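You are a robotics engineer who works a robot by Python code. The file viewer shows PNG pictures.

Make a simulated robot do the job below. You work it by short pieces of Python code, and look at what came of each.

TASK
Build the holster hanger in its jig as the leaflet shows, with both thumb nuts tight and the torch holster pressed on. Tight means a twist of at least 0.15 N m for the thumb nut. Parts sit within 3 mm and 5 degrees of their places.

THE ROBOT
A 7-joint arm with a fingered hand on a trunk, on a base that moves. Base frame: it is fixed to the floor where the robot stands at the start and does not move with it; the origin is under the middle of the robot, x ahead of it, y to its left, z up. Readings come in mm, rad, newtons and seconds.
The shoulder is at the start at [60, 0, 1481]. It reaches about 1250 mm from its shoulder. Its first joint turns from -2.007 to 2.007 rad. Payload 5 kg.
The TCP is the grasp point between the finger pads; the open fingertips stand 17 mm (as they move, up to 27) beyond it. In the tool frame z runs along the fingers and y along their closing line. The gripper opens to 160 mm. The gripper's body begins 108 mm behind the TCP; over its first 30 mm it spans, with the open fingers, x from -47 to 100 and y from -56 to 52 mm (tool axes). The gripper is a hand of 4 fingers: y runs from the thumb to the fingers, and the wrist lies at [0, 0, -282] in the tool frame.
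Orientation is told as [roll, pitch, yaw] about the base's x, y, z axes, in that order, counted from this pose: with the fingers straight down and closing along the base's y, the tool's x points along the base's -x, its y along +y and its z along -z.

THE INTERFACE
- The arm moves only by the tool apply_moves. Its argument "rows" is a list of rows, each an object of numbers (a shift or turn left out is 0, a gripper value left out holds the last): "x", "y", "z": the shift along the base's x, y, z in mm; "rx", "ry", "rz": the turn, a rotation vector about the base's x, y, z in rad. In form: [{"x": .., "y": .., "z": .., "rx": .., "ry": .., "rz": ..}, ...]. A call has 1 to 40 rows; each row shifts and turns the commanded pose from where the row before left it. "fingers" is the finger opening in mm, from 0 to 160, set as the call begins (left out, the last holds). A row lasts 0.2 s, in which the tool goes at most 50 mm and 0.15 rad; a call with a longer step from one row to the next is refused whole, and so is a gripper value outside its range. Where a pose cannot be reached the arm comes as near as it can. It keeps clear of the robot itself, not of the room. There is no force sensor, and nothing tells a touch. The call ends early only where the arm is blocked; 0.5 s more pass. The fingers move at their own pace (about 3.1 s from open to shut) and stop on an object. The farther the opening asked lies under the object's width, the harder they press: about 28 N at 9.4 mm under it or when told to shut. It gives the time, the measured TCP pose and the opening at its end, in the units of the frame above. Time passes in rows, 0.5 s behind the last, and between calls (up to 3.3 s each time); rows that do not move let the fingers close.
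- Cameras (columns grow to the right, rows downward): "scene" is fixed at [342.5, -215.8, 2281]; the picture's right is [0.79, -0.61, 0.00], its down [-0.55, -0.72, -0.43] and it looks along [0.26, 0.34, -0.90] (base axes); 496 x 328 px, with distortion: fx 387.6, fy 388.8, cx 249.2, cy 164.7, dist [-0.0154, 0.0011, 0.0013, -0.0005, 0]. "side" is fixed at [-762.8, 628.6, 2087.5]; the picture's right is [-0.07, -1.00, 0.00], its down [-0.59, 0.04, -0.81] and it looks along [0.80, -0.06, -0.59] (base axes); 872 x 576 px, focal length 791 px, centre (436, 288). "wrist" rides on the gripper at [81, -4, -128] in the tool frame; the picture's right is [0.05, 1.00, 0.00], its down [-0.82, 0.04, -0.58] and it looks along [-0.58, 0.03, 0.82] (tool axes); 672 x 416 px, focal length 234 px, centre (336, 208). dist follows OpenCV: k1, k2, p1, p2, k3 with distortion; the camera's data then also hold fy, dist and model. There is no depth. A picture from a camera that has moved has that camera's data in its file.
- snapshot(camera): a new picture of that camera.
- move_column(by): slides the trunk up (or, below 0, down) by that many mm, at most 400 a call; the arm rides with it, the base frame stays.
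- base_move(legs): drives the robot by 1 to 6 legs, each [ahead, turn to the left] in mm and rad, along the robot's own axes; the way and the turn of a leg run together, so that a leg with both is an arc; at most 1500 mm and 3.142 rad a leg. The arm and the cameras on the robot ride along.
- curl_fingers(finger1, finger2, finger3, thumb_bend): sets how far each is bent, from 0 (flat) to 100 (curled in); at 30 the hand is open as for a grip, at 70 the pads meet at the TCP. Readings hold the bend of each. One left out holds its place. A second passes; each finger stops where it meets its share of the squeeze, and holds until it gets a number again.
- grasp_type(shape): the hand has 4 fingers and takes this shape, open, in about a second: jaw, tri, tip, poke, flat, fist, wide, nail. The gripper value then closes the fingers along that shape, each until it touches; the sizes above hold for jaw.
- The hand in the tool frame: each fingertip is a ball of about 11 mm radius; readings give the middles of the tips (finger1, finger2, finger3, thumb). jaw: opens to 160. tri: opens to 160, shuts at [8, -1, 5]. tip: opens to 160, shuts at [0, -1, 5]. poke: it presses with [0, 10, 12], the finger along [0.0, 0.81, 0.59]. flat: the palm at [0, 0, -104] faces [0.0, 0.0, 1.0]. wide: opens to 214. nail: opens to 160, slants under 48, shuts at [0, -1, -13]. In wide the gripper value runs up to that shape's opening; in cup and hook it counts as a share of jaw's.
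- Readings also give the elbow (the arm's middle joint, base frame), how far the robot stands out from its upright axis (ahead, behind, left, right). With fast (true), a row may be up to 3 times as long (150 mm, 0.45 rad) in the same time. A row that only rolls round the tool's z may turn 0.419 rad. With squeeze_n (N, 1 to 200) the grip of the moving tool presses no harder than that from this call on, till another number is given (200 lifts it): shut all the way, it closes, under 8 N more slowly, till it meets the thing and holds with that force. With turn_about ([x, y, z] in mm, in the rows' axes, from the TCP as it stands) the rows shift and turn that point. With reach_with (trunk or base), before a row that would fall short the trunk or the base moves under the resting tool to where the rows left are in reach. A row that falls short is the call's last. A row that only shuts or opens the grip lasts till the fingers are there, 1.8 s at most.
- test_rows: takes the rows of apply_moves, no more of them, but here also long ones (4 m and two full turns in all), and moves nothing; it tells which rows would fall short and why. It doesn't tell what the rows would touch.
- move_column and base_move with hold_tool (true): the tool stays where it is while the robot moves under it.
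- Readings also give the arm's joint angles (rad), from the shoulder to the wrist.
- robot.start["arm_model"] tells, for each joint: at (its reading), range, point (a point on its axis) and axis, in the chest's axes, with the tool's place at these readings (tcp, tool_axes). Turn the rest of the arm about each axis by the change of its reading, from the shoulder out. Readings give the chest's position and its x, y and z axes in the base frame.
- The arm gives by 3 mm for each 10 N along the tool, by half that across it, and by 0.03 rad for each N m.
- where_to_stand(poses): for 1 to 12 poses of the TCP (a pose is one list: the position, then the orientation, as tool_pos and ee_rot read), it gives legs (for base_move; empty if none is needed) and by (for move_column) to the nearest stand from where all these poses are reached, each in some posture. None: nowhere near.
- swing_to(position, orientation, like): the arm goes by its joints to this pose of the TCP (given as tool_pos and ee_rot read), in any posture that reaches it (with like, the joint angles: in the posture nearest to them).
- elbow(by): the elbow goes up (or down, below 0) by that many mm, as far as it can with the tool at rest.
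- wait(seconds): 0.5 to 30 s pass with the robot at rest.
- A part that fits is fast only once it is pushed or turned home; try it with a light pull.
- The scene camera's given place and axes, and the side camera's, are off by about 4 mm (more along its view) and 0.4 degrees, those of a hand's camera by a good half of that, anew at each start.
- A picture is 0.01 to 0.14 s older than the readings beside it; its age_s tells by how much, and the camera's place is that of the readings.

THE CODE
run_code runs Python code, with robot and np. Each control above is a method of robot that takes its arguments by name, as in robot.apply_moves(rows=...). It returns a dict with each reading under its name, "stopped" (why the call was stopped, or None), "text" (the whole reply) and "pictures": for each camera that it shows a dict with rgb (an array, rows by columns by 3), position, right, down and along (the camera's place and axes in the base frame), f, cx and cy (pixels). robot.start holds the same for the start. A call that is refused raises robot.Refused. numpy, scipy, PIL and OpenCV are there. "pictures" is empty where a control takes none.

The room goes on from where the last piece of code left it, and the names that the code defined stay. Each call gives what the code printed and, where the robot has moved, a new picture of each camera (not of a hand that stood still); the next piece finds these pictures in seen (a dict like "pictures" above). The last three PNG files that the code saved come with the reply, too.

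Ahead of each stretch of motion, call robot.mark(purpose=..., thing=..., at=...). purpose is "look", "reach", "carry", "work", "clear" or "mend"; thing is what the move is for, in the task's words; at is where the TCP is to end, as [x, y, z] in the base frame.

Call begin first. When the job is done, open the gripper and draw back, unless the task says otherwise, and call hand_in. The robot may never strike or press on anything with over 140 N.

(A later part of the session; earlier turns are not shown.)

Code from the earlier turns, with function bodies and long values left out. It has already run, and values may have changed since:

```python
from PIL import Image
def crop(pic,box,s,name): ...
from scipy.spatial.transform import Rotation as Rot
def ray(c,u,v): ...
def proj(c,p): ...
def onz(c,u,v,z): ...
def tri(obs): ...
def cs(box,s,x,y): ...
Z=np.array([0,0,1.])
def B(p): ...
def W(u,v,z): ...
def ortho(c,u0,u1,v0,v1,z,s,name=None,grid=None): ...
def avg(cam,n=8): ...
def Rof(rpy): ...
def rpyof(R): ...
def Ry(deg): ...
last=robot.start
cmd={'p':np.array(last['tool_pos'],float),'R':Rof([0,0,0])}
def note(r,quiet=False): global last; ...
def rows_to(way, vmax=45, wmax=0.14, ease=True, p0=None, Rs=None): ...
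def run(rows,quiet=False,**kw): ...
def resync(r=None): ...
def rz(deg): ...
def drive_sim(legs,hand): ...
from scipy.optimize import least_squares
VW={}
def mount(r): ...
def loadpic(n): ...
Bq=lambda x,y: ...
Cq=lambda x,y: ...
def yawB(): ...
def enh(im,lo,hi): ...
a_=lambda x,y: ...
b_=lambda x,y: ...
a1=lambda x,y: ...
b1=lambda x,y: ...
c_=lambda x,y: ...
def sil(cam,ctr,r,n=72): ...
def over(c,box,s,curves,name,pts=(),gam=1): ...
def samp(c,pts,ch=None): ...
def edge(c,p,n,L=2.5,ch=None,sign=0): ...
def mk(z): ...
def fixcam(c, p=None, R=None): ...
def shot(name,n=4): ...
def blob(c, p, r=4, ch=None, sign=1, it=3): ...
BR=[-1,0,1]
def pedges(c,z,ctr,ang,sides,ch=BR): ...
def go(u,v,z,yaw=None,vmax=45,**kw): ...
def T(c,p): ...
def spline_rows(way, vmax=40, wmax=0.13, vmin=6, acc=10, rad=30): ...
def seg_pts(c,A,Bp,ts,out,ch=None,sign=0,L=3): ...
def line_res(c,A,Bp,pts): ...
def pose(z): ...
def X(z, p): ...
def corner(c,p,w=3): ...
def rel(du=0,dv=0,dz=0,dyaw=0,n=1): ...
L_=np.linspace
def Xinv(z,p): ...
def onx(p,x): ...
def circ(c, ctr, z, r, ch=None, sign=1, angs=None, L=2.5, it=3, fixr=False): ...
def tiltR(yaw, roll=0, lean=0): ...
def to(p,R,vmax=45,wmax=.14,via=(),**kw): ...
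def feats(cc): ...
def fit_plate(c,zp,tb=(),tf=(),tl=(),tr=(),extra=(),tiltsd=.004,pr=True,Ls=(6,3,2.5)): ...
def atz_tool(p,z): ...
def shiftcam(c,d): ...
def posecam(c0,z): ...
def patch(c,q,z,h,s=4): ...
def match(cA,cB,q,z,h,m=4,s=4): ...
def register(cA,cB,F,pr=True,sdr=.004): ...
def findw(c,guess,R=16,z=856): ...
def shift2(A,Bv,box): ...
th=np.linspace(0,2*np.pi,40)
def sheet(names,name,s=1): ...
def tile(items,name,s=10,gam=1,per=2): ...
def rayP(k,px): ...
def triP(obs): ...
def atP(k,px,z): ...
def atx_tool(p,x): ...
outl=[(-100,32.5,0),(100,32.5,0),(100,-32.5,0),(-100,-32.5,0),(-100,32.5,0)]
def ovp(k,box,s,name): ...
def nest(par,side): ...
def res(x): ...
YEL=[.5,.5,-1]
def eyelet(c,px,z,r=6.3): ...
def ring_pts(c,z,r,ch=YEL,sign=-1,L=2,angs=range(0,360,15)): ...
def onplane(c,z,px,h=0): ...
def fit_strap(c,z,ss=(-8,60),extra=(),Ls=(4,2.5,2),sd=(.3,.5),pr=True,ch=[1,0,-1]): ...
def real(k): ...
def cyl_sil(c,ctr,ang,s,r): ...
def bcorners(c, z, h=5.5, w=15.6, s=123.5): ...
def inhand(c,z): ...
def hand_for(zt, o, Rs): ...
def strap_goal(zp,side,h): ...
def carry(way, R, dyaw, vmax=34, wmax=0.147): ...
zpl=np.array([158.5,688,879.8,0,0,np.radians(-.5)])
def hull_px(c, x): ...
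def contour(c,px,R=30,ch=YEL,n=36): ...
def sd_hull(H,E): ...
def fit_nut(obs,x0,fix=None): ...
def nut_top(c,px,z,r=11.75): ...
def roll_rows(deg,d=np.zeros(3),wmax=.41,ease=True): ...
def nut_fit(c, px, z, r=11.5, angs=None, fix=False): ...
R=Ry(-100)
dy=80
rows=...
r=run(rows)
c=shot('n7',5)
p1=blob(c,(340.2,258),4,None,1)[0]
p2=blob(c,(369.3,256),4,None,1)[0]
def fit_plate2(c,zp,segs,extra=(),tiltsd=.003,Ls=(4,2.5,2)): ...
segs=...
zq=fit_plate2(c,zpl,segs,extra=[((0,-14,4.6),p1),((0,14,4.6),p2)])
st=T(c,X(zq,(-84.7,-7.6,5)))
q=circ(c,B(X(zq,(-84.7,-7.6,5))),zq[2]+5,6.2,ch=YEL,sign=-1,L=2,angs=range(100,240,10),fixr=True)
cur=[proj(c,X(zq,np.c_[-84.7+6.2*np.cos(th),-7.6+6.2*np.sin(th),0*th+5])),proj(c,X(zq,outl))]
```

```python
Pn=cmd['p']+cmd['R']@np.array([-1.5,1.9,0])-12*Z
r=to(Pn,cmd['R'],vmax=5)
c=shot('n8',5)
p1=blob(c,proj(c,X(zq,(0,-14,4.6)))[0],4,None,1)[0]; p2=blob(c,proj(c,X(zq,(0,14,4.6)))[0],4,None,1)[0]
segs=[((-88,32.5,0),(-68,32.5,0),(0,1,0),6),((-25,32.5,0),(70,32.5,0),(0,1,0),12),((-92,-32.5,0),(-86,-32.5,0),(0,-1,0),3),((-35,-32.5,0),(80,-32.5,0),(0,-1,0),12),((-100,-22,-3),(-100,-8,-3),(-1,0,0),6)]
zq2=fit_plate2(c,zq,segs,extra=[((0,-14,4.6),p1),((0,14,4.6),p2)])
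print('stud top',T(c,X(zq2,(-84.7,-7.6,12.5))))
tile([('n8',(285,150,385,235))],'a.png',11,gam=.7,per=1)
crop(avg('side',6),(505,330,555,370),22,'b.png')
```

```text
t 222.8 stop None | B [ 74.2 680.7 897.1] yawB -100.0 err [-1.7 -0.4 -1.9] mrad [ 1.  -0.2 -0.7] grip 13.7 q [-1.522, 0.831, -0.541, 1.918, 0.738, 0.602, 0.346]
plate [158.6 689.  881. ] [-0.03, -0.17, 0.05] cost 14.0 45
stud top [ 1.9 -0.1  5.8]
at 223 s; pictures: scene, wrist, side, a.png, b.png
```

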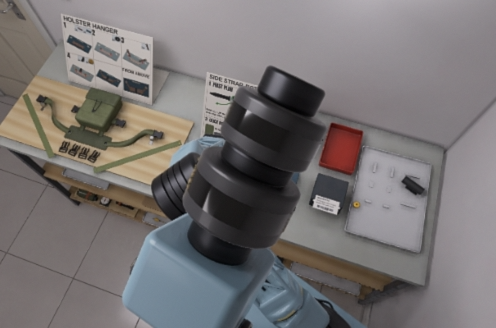

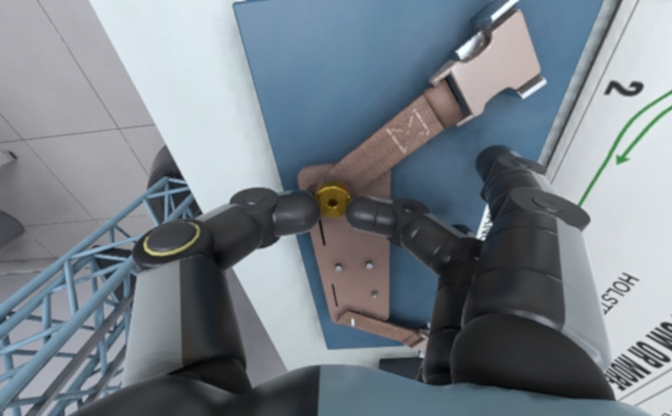

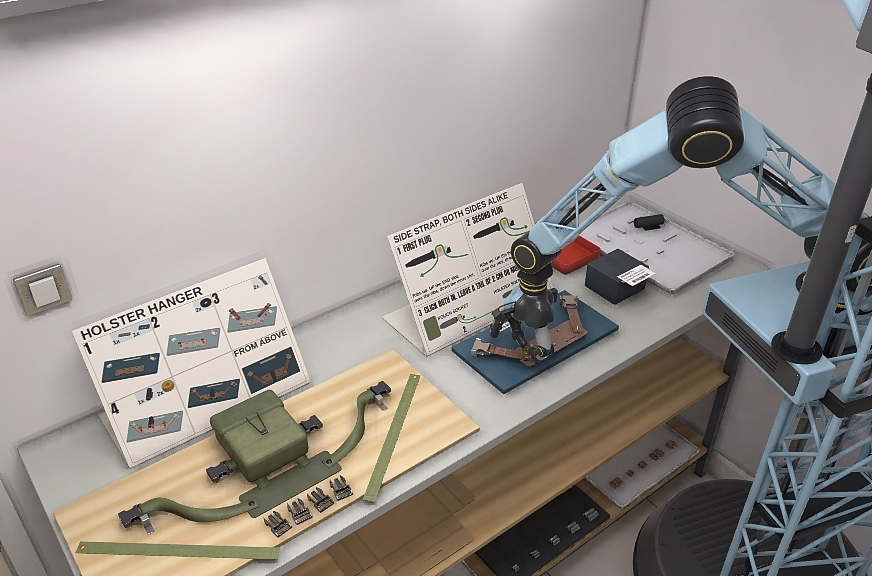

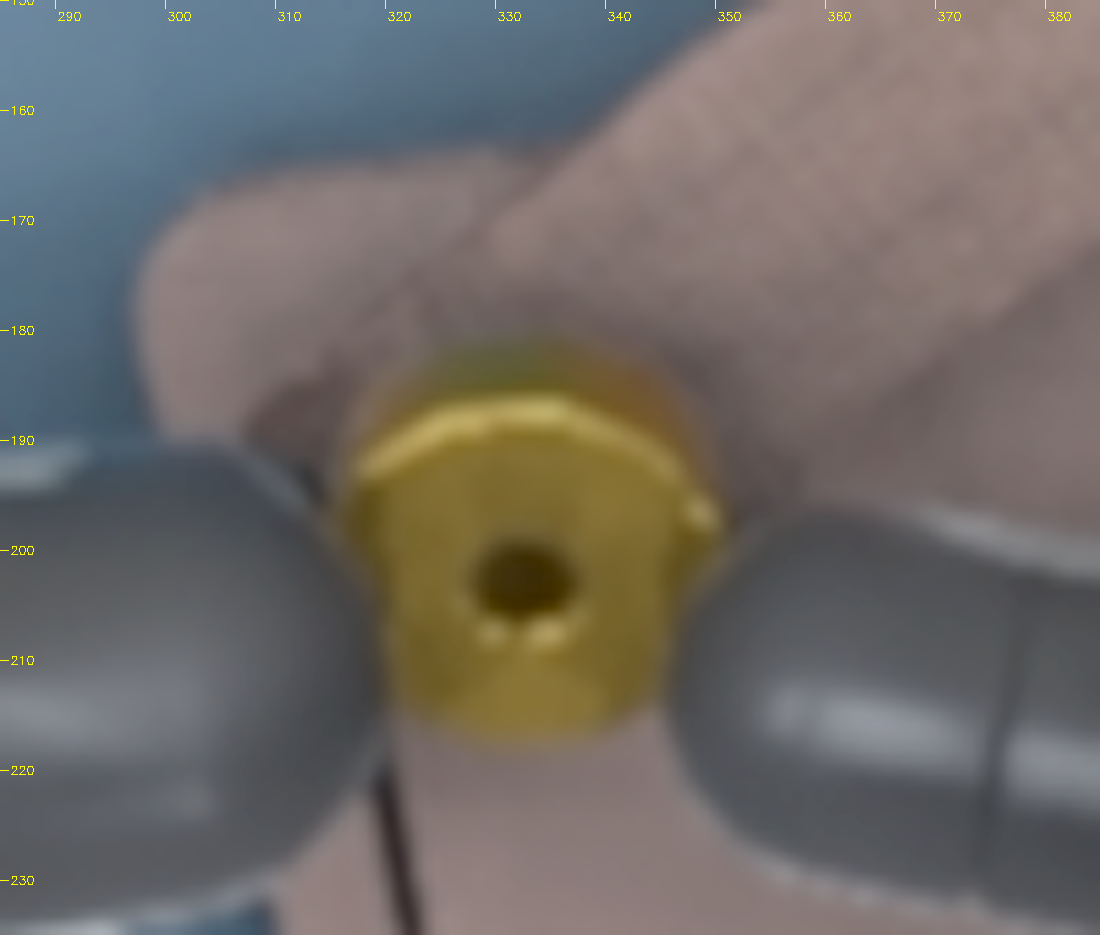

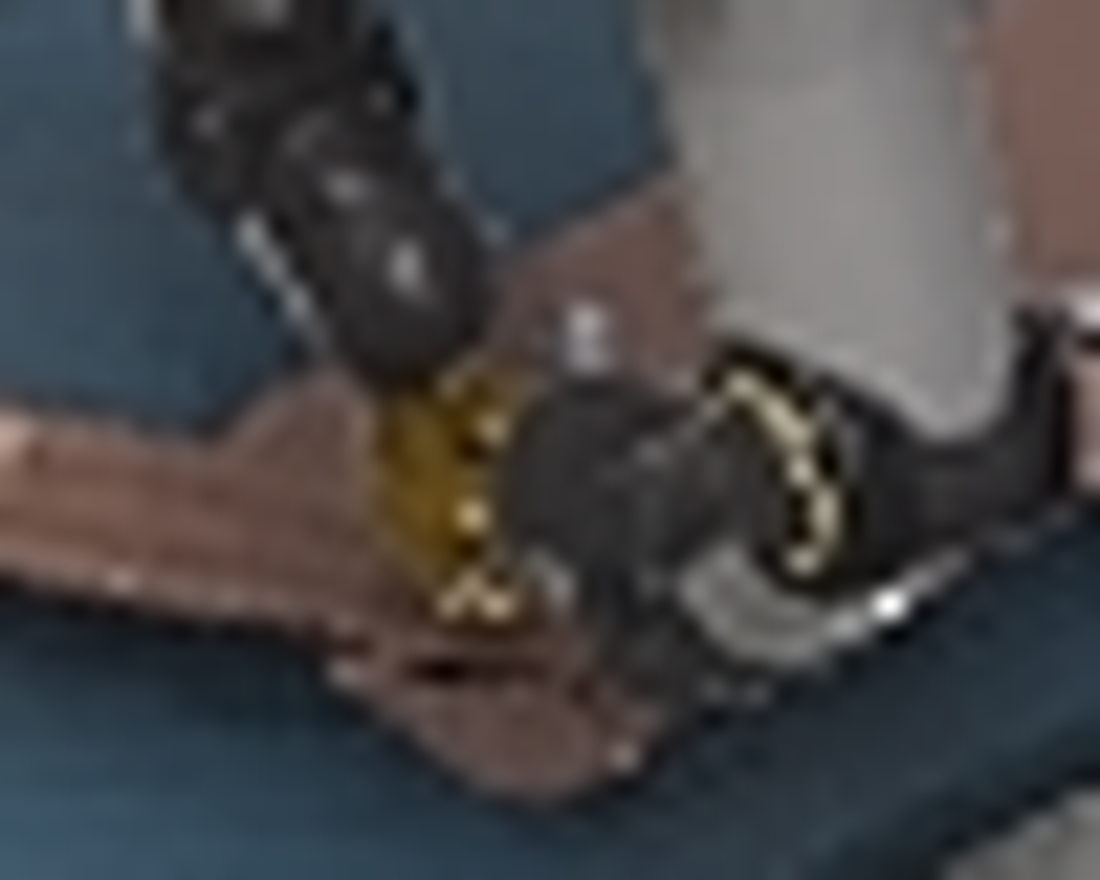

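```python
def look_nut(name,zq,segs,sx=-1,pr=True):
    c=shot(name,5)
    p1=blob(c,proj(c,X(zq,(0,-14,4.6)))[0],4,None,1)[0]; p2=blob(c,proj(c,X(zq,(0,14,4.6)))[0],4,None,1)[0]
    z=fit_plate2(c,zq,segs,extra=[((0,-14,4.6),p1),((0,14,4.6),p2)])
    print('stud top in tool',T(c,X(z,(sx*84.7,-7.6,12.5))),'hole px',blob(c,(332.6,202.6),6,None,-1)[0])
    return c,z
print(blob(c,(332.6,202.6),6,None,-1)[0])
r=run(rel(dz=-4,n=3))
c,zq2=look_nut('n9',zq2,segs)
tile([('n8',(295,165,375,235)),('n9',(295,165,375,235))],'a.png',10,gam=.7)
crop(avg('side',6),(505,330,555,370),22,'b.png')
```

```text
[332.6 202.9]
t 223.6 stop None | B [ 74.7 681.4 894.3] yawB -100.0 err [-1.1  0.3 -0.7] mrad [ 1.  -0.2 -0.7] grip 13.7 q [-1.52, 0.834, -0.538, 1.918, 0.742, 0.597, 0.344]
plate [158.4 689.3 879.2] [-0.03, -0.3, 0.12] cost 12.4 45
stud top in tool [2.2 0.  3.7] hole px [333.1 203. ]
at 224 s; pictures: scene, wrist, side, a.png, b.png
```

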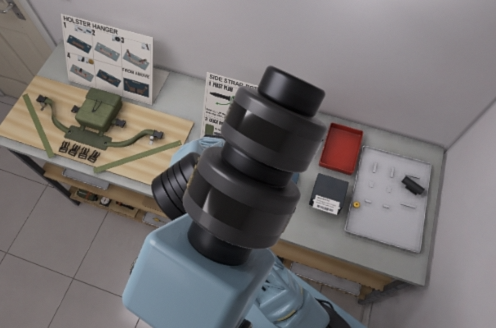

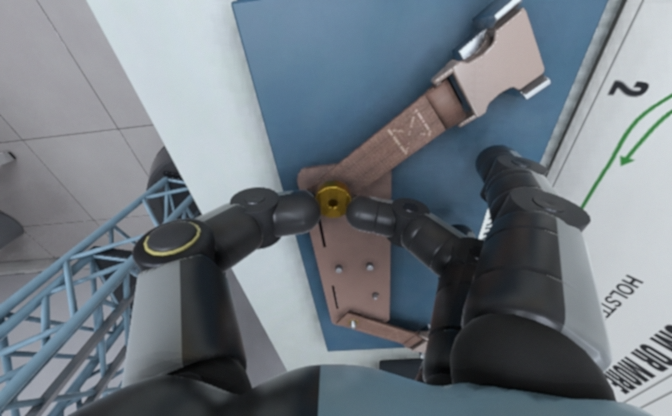

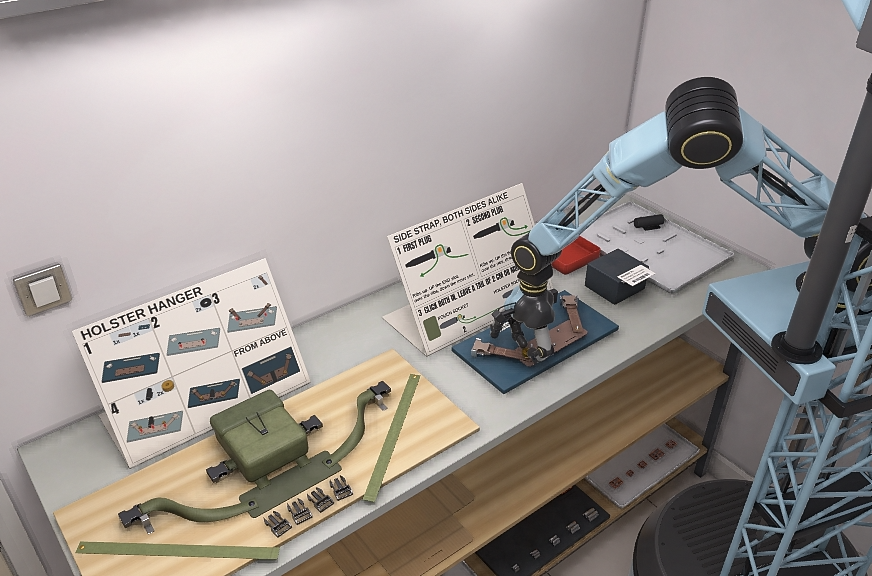

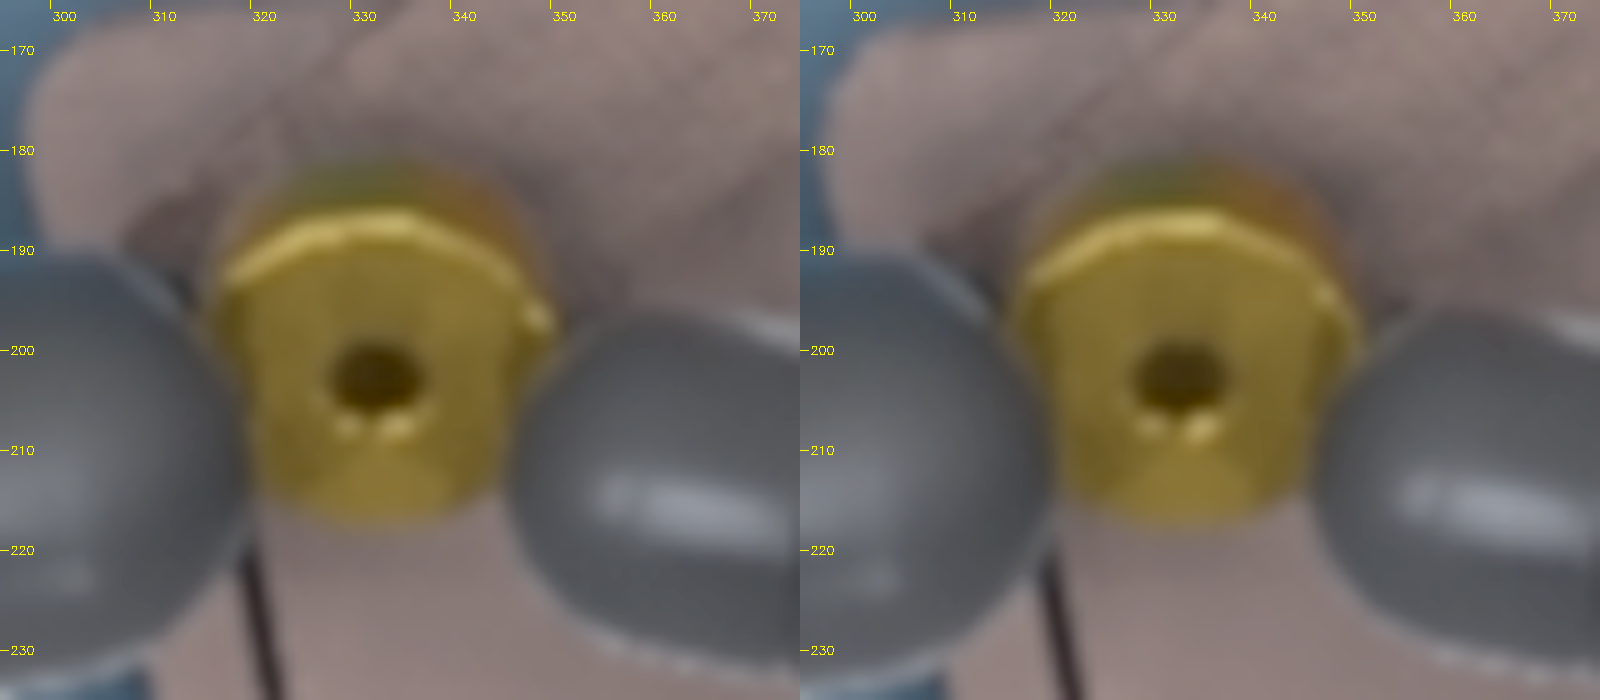

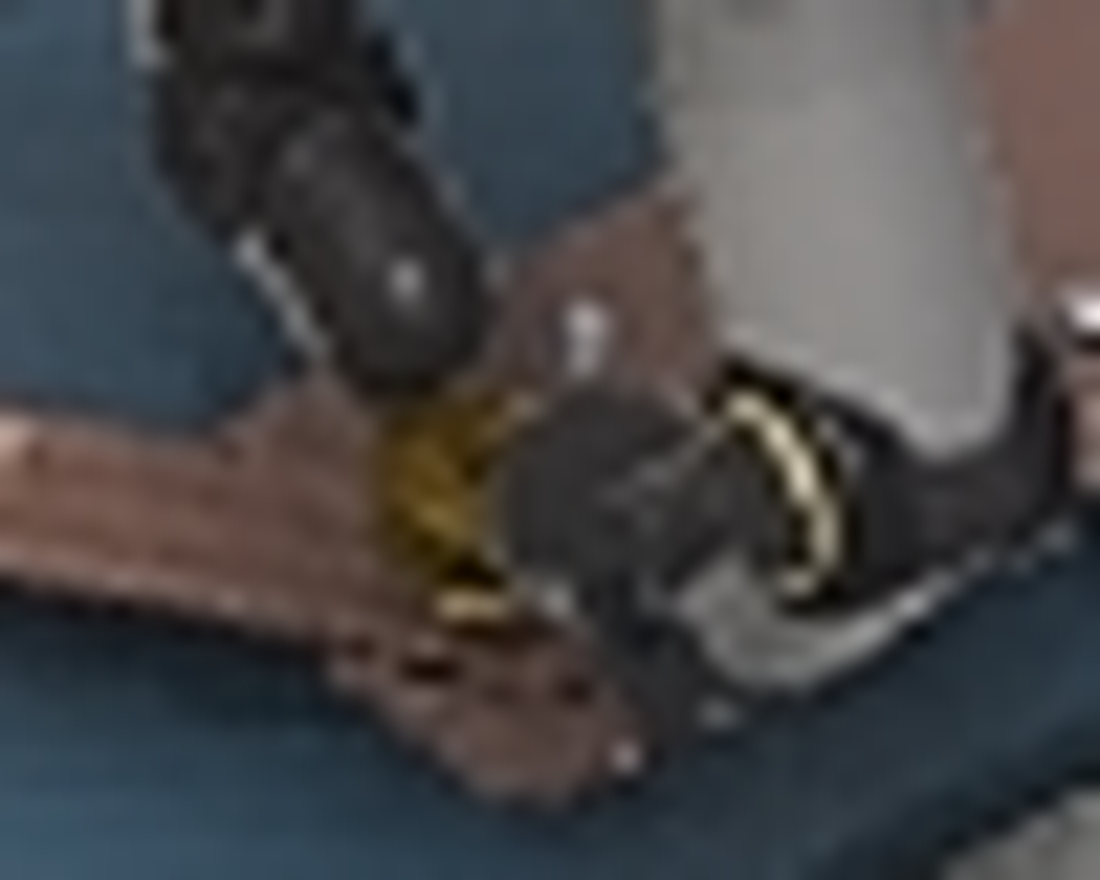

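```python
robot.mark(purpose='work',thing='first thumb nut',at=cmd['p'].tolist())
r=note(robot.curl_fingers(finger1=0,finger3=0)); print(r['bend'],r['fingertips'])
def turn_rows(deg,ctr=(0,0),dz=0,wmax=.3,ease=True):
    # turn about the vertical through the tool point ctr
    a=np.radians(deg); n=max(1,int(np.ceil(abs(a)/wmax))); w=np.ones(n)
    if ease and n>1:
        w=np.r_[.5,np.ones(n-1),.5]
        while abs(a)/w.sum()>wmax: w=np.insert(w,1,1.)
    w=w/w.sum(); off=cmd['R']@np.array([*ctr,0]); rows=[]
    for k in w:
        o2=Rot.from_rotvec([0,0,a*k]).apply(off); d=off-o2+Z*dz*k; off=o2
        rows.append(dict(x=float(d[0]),y=float(d[1]),z=float(d[2]),rz=float(a*k)))
    return rows
r=run(turn_rows(-60,(2.0,-.2),wmax=.2)); print(r['bend'],r['fingertips'])
c=shot('n10',5)
Image.fromarray(c['rgb']).resize((1344,832),Image.LANCZOS).save('w.png')
tile([('n9',(295,165,375,235)),('n10',(295,165,375,235))],'a.png',10,gam=.7)
crop(avg('side',6),(505,330,555,370),22,'b.png')
```

```text
t 224.5 stop None | B [ 74.6 681.6 894.4] yawB -100.0 err [-1.2  0.4 -0.6] mrad [ 1.  -0.2 -0.7] grip 118.0 q [-1.52, 0.834, -0.538, 1.918, 0.742, 0.599, 0.344]
[16.0, 72.0, 17.0, 57.0] [[30.2, 108.0, -3.3], [0.2, 16.8, -11.7], [-30.0, 106.8, -2.5], [0.3, -20.2, -14.0]]
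t 226.3 stop None | B [ 73.9 680.  894.3] yawB -160.3 err [-0.7  0.5 -0.7] mrad [-4.4  0.5 -4.5] grip 119.5 q [-1.676, 0.922, -0.754, 1.918, 0.976, 0.723, 1.223]
[14.0, 72.0, 16.0, 57.0] [[30.0, 109.5, -3.5], [0.2, 16.8, -11.7], [-30.0, 109.0, -3.3], [0.2, -20.3, -12.7]]
at 226 s; pictures: scene, wrist, side, w.png, a.png, b.png
```

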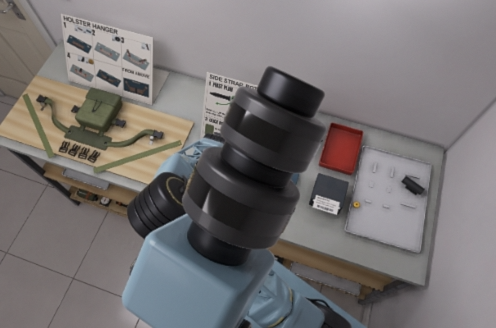

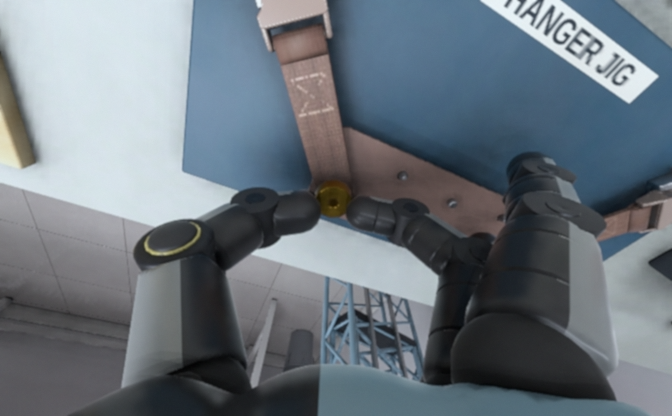

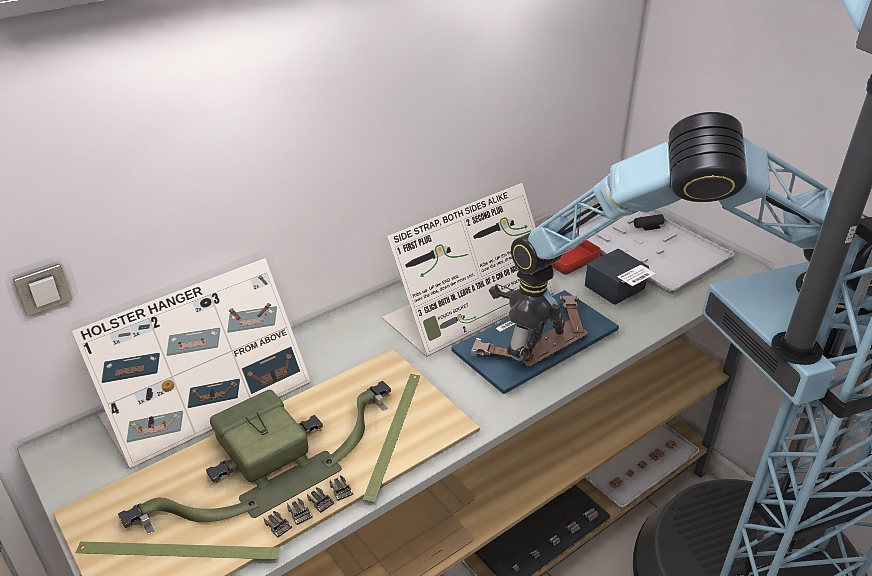

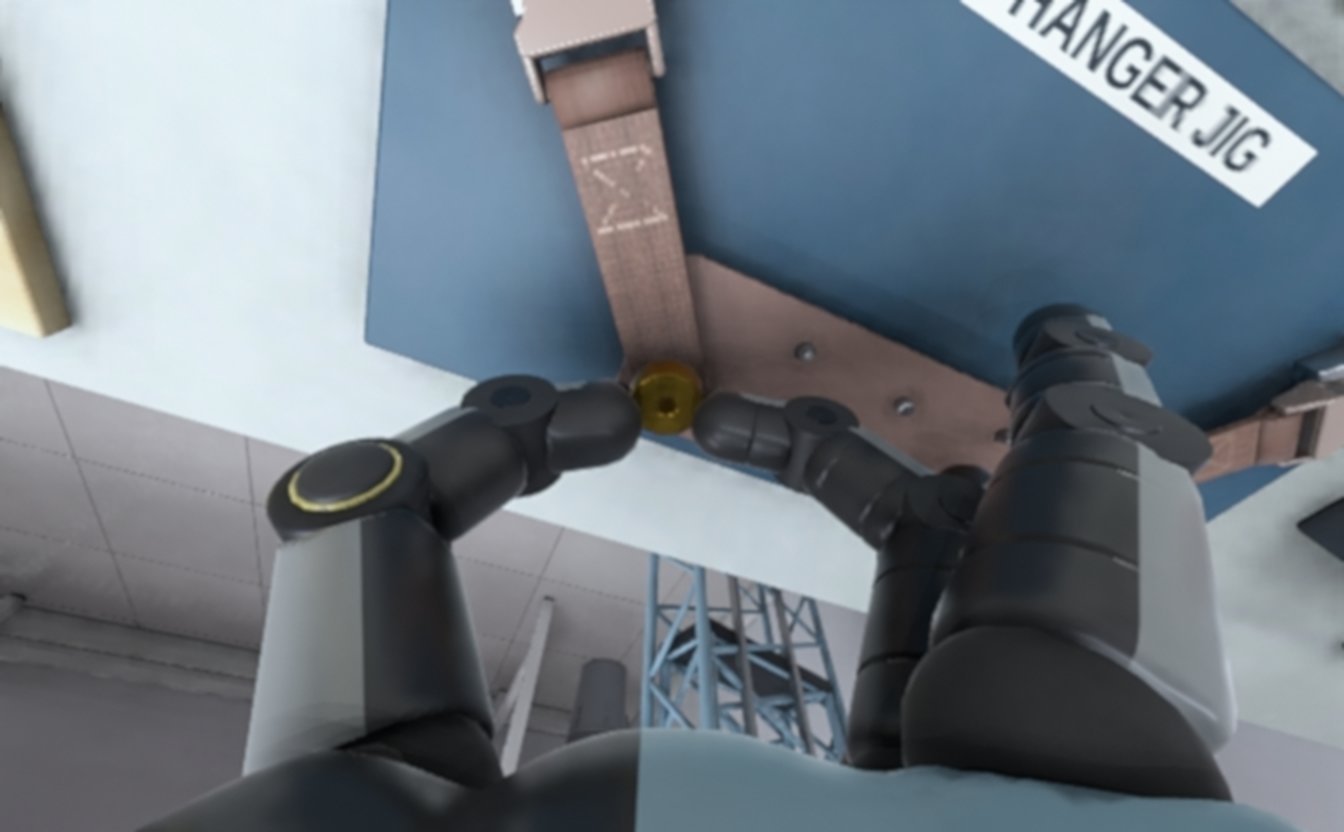

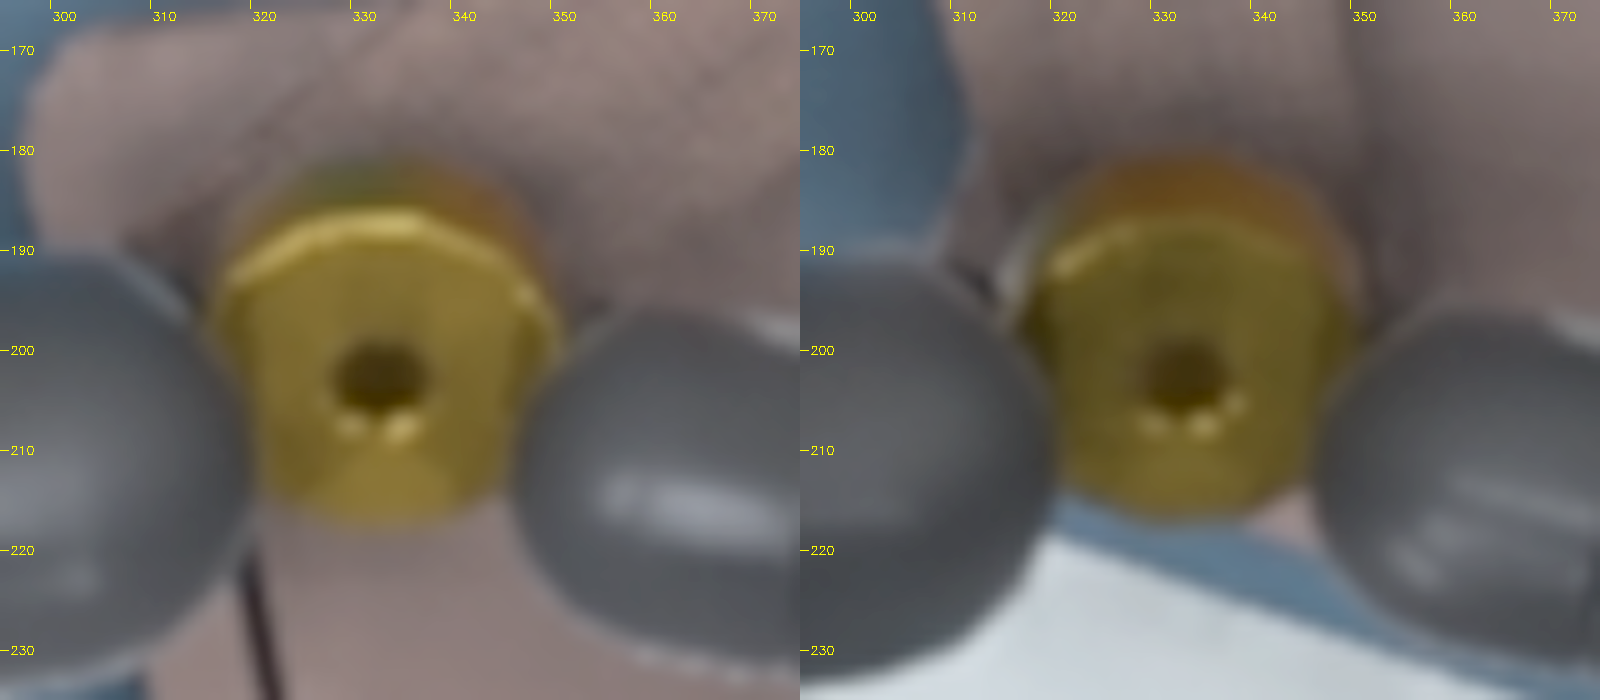

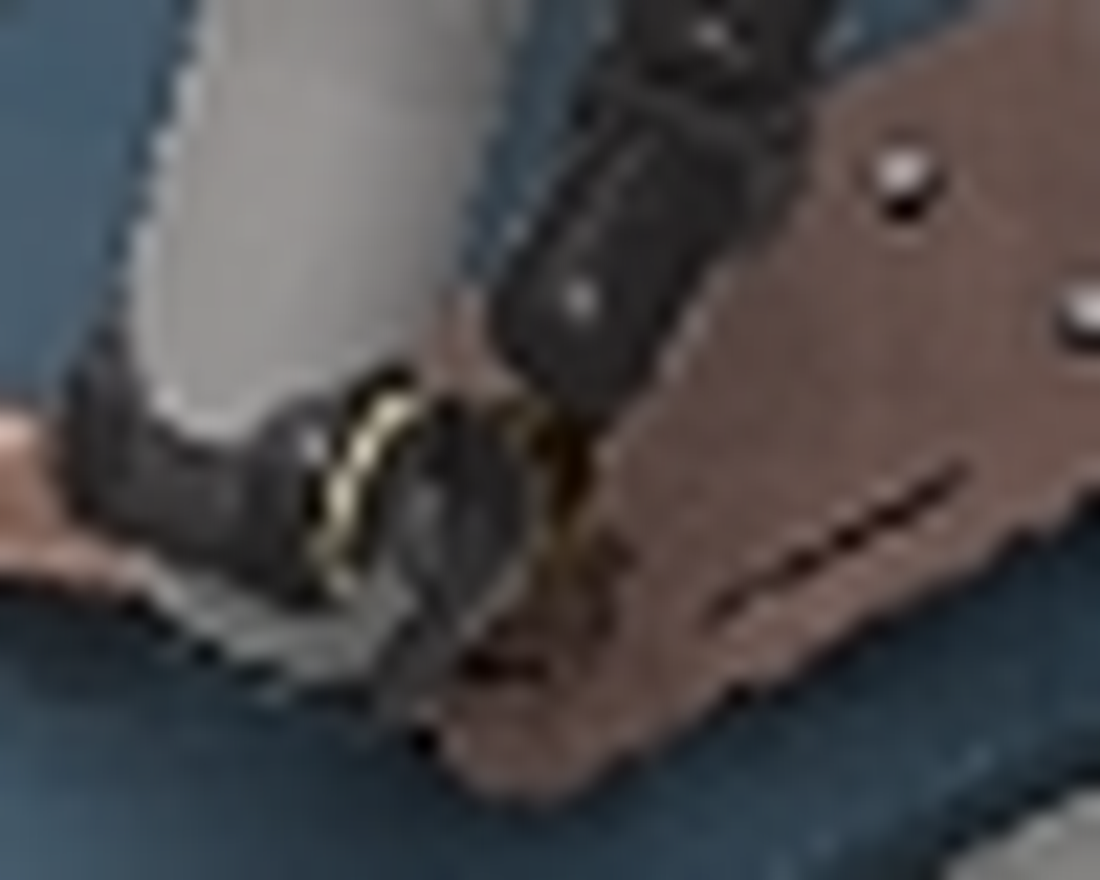

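```python
print([l for l in last['text'].split('\n') if 'allow' in l or 'elbow' in l])
r=run(turn_rows(-100,(2.0,-.2),wmax=.3)); print(r['bend'],r['fingertips'])
print([l for l in last['text'].split('\n') if 'allow' in l or 'elbow' in l])
c=shot('n11',5)
Image.fromarray(c['rgb']).resize((1344,832),Image.LANCZOS).save('w.png')
tile([('n10',(295,165,375,235)),('n11',(295,165,375,235))],'a.png',10,gam=.7)
crop(avg('side',6),(505,330,555,370),22,'b.png')
```

```text
['elbow: [361.5, 107.4, 1511.1]', "joints allow a turn about the tool's z of: [0.873, -5.934]"]
t 228.1 stop None | B [ 71.9 679.9 893.6] yawB 99.7 err [ 0.1 -0.8 -1.4] mrad [ 5.4 -2.1 -5.3] grip 119.6 q [-1.766, 1.004, -0.885, 1.913, 1.101, 0.815, 2.899]
[14.0, 72.0, 16.0, 57.0] [[30.0, 109.5, -3.5], [0.2, 16.8, -11.7], [-30.0, 109.0, -3.3], [0.2, -20.3, -12.7]]
['elbow: [318.7, 115.3, 1477.7]', "joints allow a turn about the tool's z of: [0.0, -6.283]"]
at 228 s; pictures: scene, wrist, side, w.png, a.png, b.png
```

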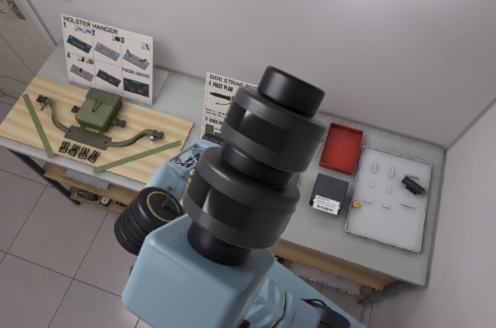

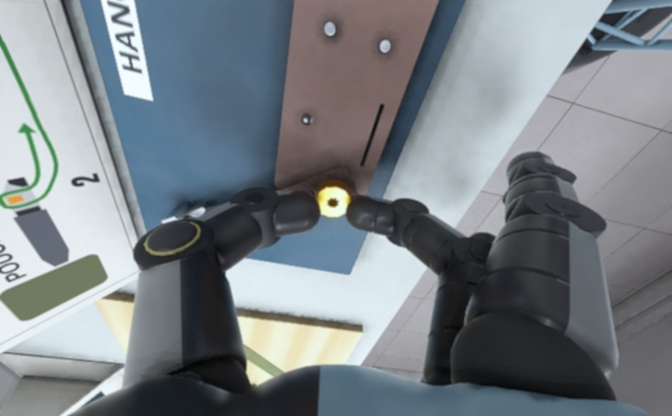

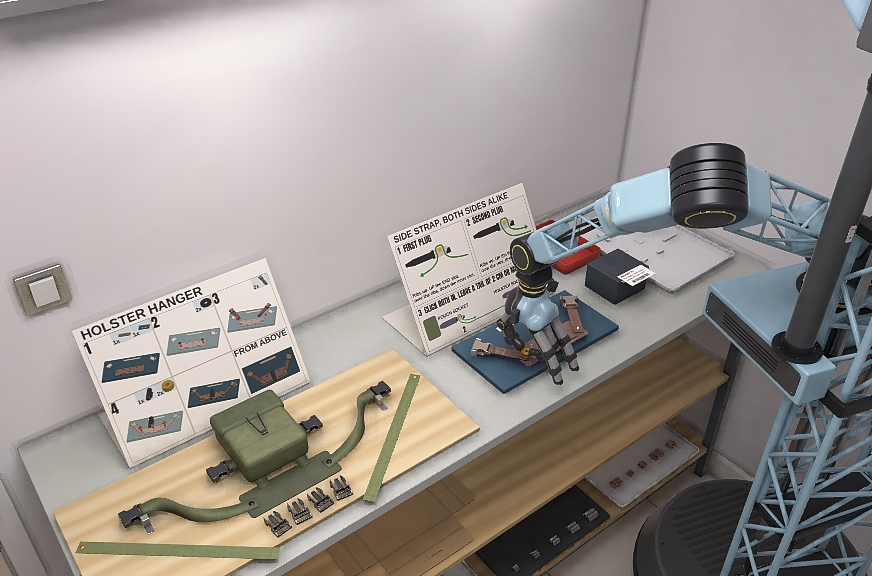

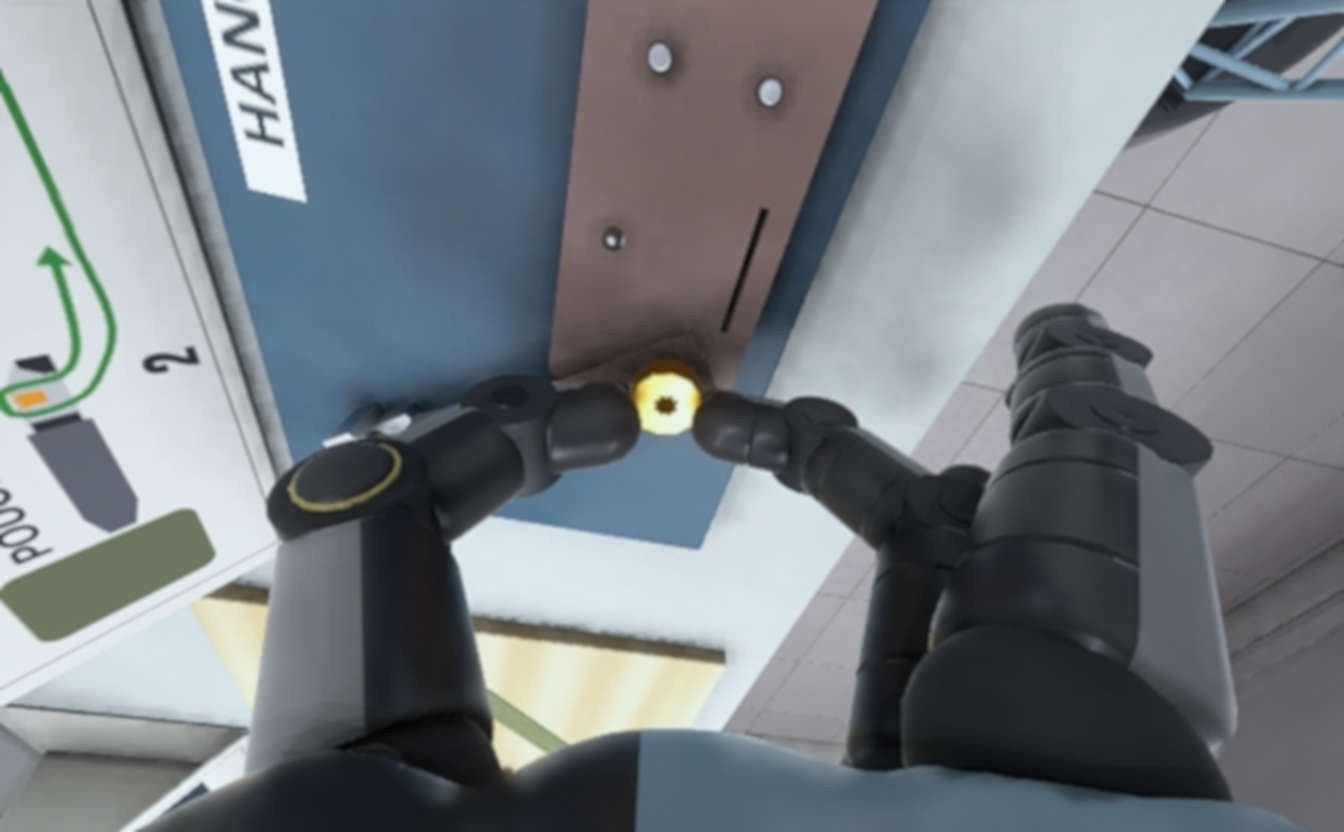

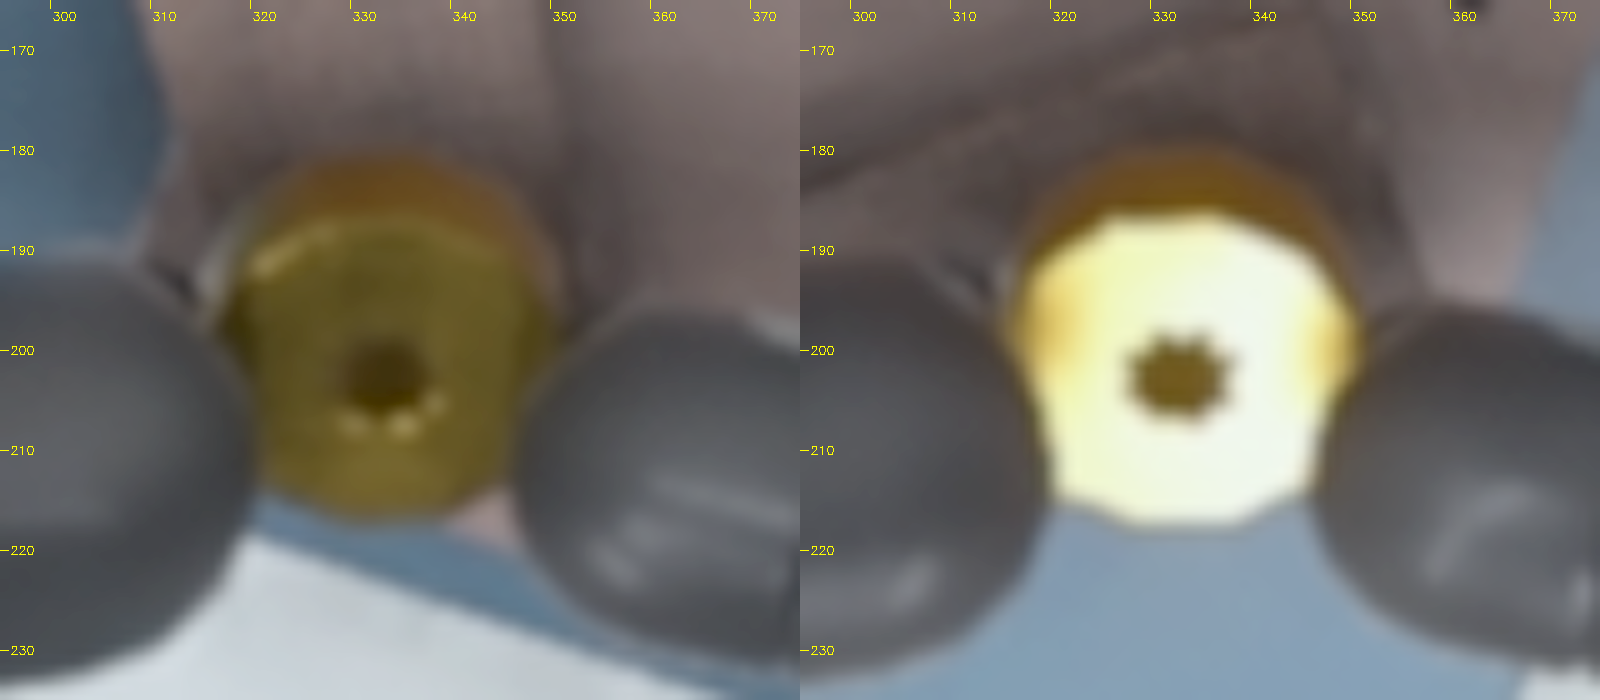

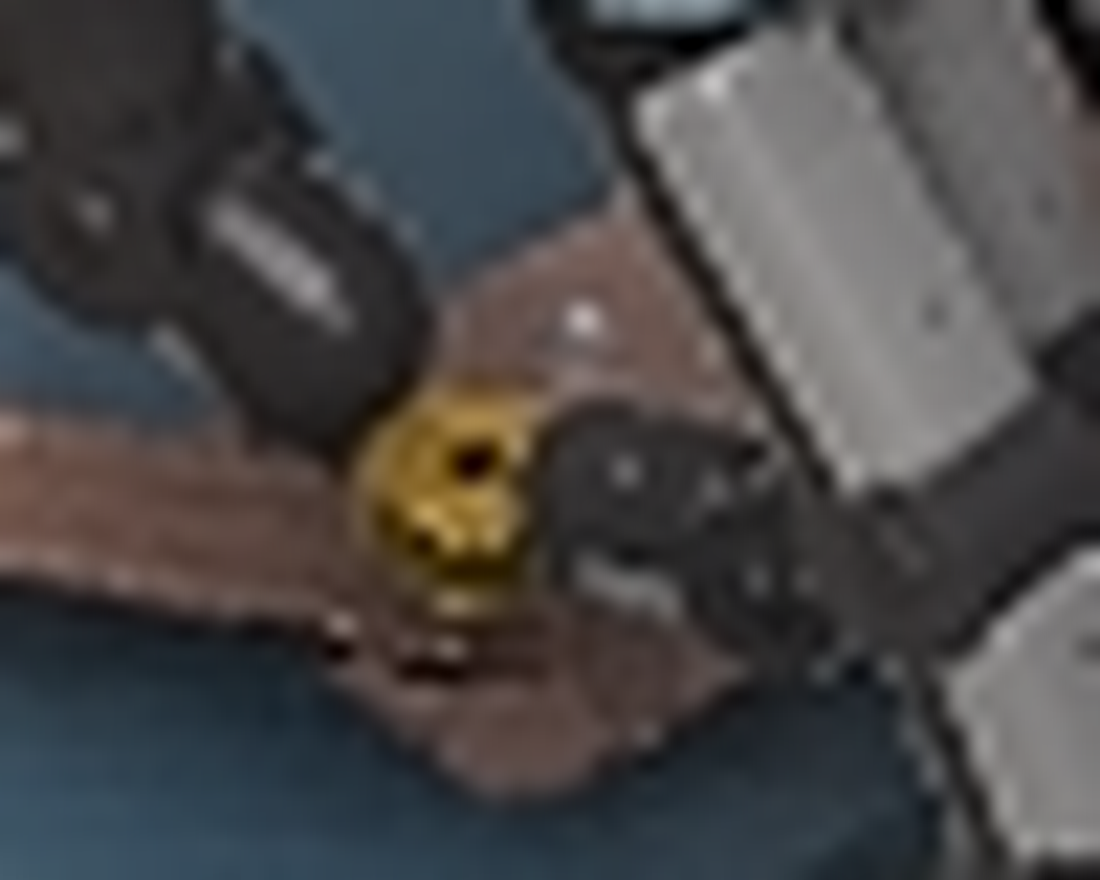

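```python
zq=np.array([158.5,688.5,880,0,0,0.])
p1=blob(c,(385,46),6,None,1)[0]; p2=blob(c,(330,29),6,None,1)[0]
segsB=[((-78,32.5,0),(5,32.5,0),(0,1,0),16),((-78,-32.5,0),(5,-32.5,0),(0,-1,0),16)]
zq=fit_plate2(c,zq,segsB,extra=[((0,-14,4.6),p1),((0,14,4.6),p2),((-45,18,0),(307,119.5))],Ls=(6,3,2))
print('stud top in tool',T(c,X(zq,(-84.7,-7.6,12.5))),'hole',blob(c,(333,202.6),7,None,-1))
print(Xinv(zq,onz(c,382.3,104.5,zq[2])),Xinv(zq,onz(c,362,165.5,zq[2])))
c10=fixcam(VW['n10'])
segsC=[((-75,32.5,0),(20,32.5,0),(0,1,0),16)]
z10=fit_plate2(c10,np.array([158.5,688.5,880,0,0,0.]),segsC,extra=[((0,14,4.6),blob(c10,(452.5,203.5),3,None,1)[0]),((-45,18,0),(403,176))],Ls=(6,3,2))
print('n10 stud top in tool',T(c10,X(z10,(-84.7,-7.6,12.5))))
```

```text
plate [158.4 688.  878.7] [-0.04, -0.04, -0.99] cost 11.7 40
stud top in tool [ 1.9 -0.9  3.9] hole (array([333. , 202.7]), (9.5008447265625, 10.2669482421875))
[-26.  -22.5   0. ] [-64.7 -22.8   0. ]
plate [161.1 687.9 872.5] [-0.0, 0.03, -0.47] cost 9.4 22
n10 stud top in tool [0.9 2.1 9.9]
at 228 s; pictures: none, as the robot has not moved
```

```python
def lookB(name,zq,sx=-1):
    c=shot(name,5)
    p1=blob(c,proj(c,X(zq,(0,-14,4.6)))[0],6,None,1)[0]; p2=blob(c,proj(c,X(zq,(0,14,4.6)))[0],6,None,1)[0]
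    z=fit_plate2(c,zq,segsB,extra=[((0,-14,4.6),p1),((0,14,4.6),p2)],Ls=(5,3,2))
    print('stud top in tool',T(c,X(z,(sx*84.7,-7.6,12.5)))); return c,z
_,zq=lookB('n11b',zq)
r=run(rel(dz=4,n=2)); print(r['bend'],r['fingertips'])
c,zq=lookB('n12',zq); print(blob(c,(333,202.6),7,None,-1))
tile([('n11',(295,165,375,235)),('n12',(295,165,375,235))],'a.png',10,gam=.7)
crop(avg('side',6),(505,330,555,370),22,'b.png')
```

```text
plate [158.3 688.  878.6] [-0.03, 0.0, -0.98] cost 8.0 38
stud top in tool [ 1.8 -0.9  3.9]
t 228.8 stop None | B [ 72.9 680.6 897.7] yawB 99.9 err [ 1.1 -0.1 -1.3] mrad [ 2.3 -1.6 -1.3] grip 119.6 q [-1.766, 0.998, -0.887, 1.913, 1.098, 0.819, 2.897]
[14.0, 72.0, 16.0, 57.0] [[30.0, 109.5, -3.5], [0.2, 16.8, -11.7], [-30.0, 109.0, -3.3], [-0.5, -21.8, -12.6]]
plate [158.2 687.7 881.9] [-0.07, 0.01, -0.97] cost 10.7 38
stud top in tool [ 1.6 -0.6  4.6]
(array([332.5, 202.4]), (9.502039794921876, 10.324049072265625))
at 229 s; pictures: scene, wrist, side, a.png, b.png
```

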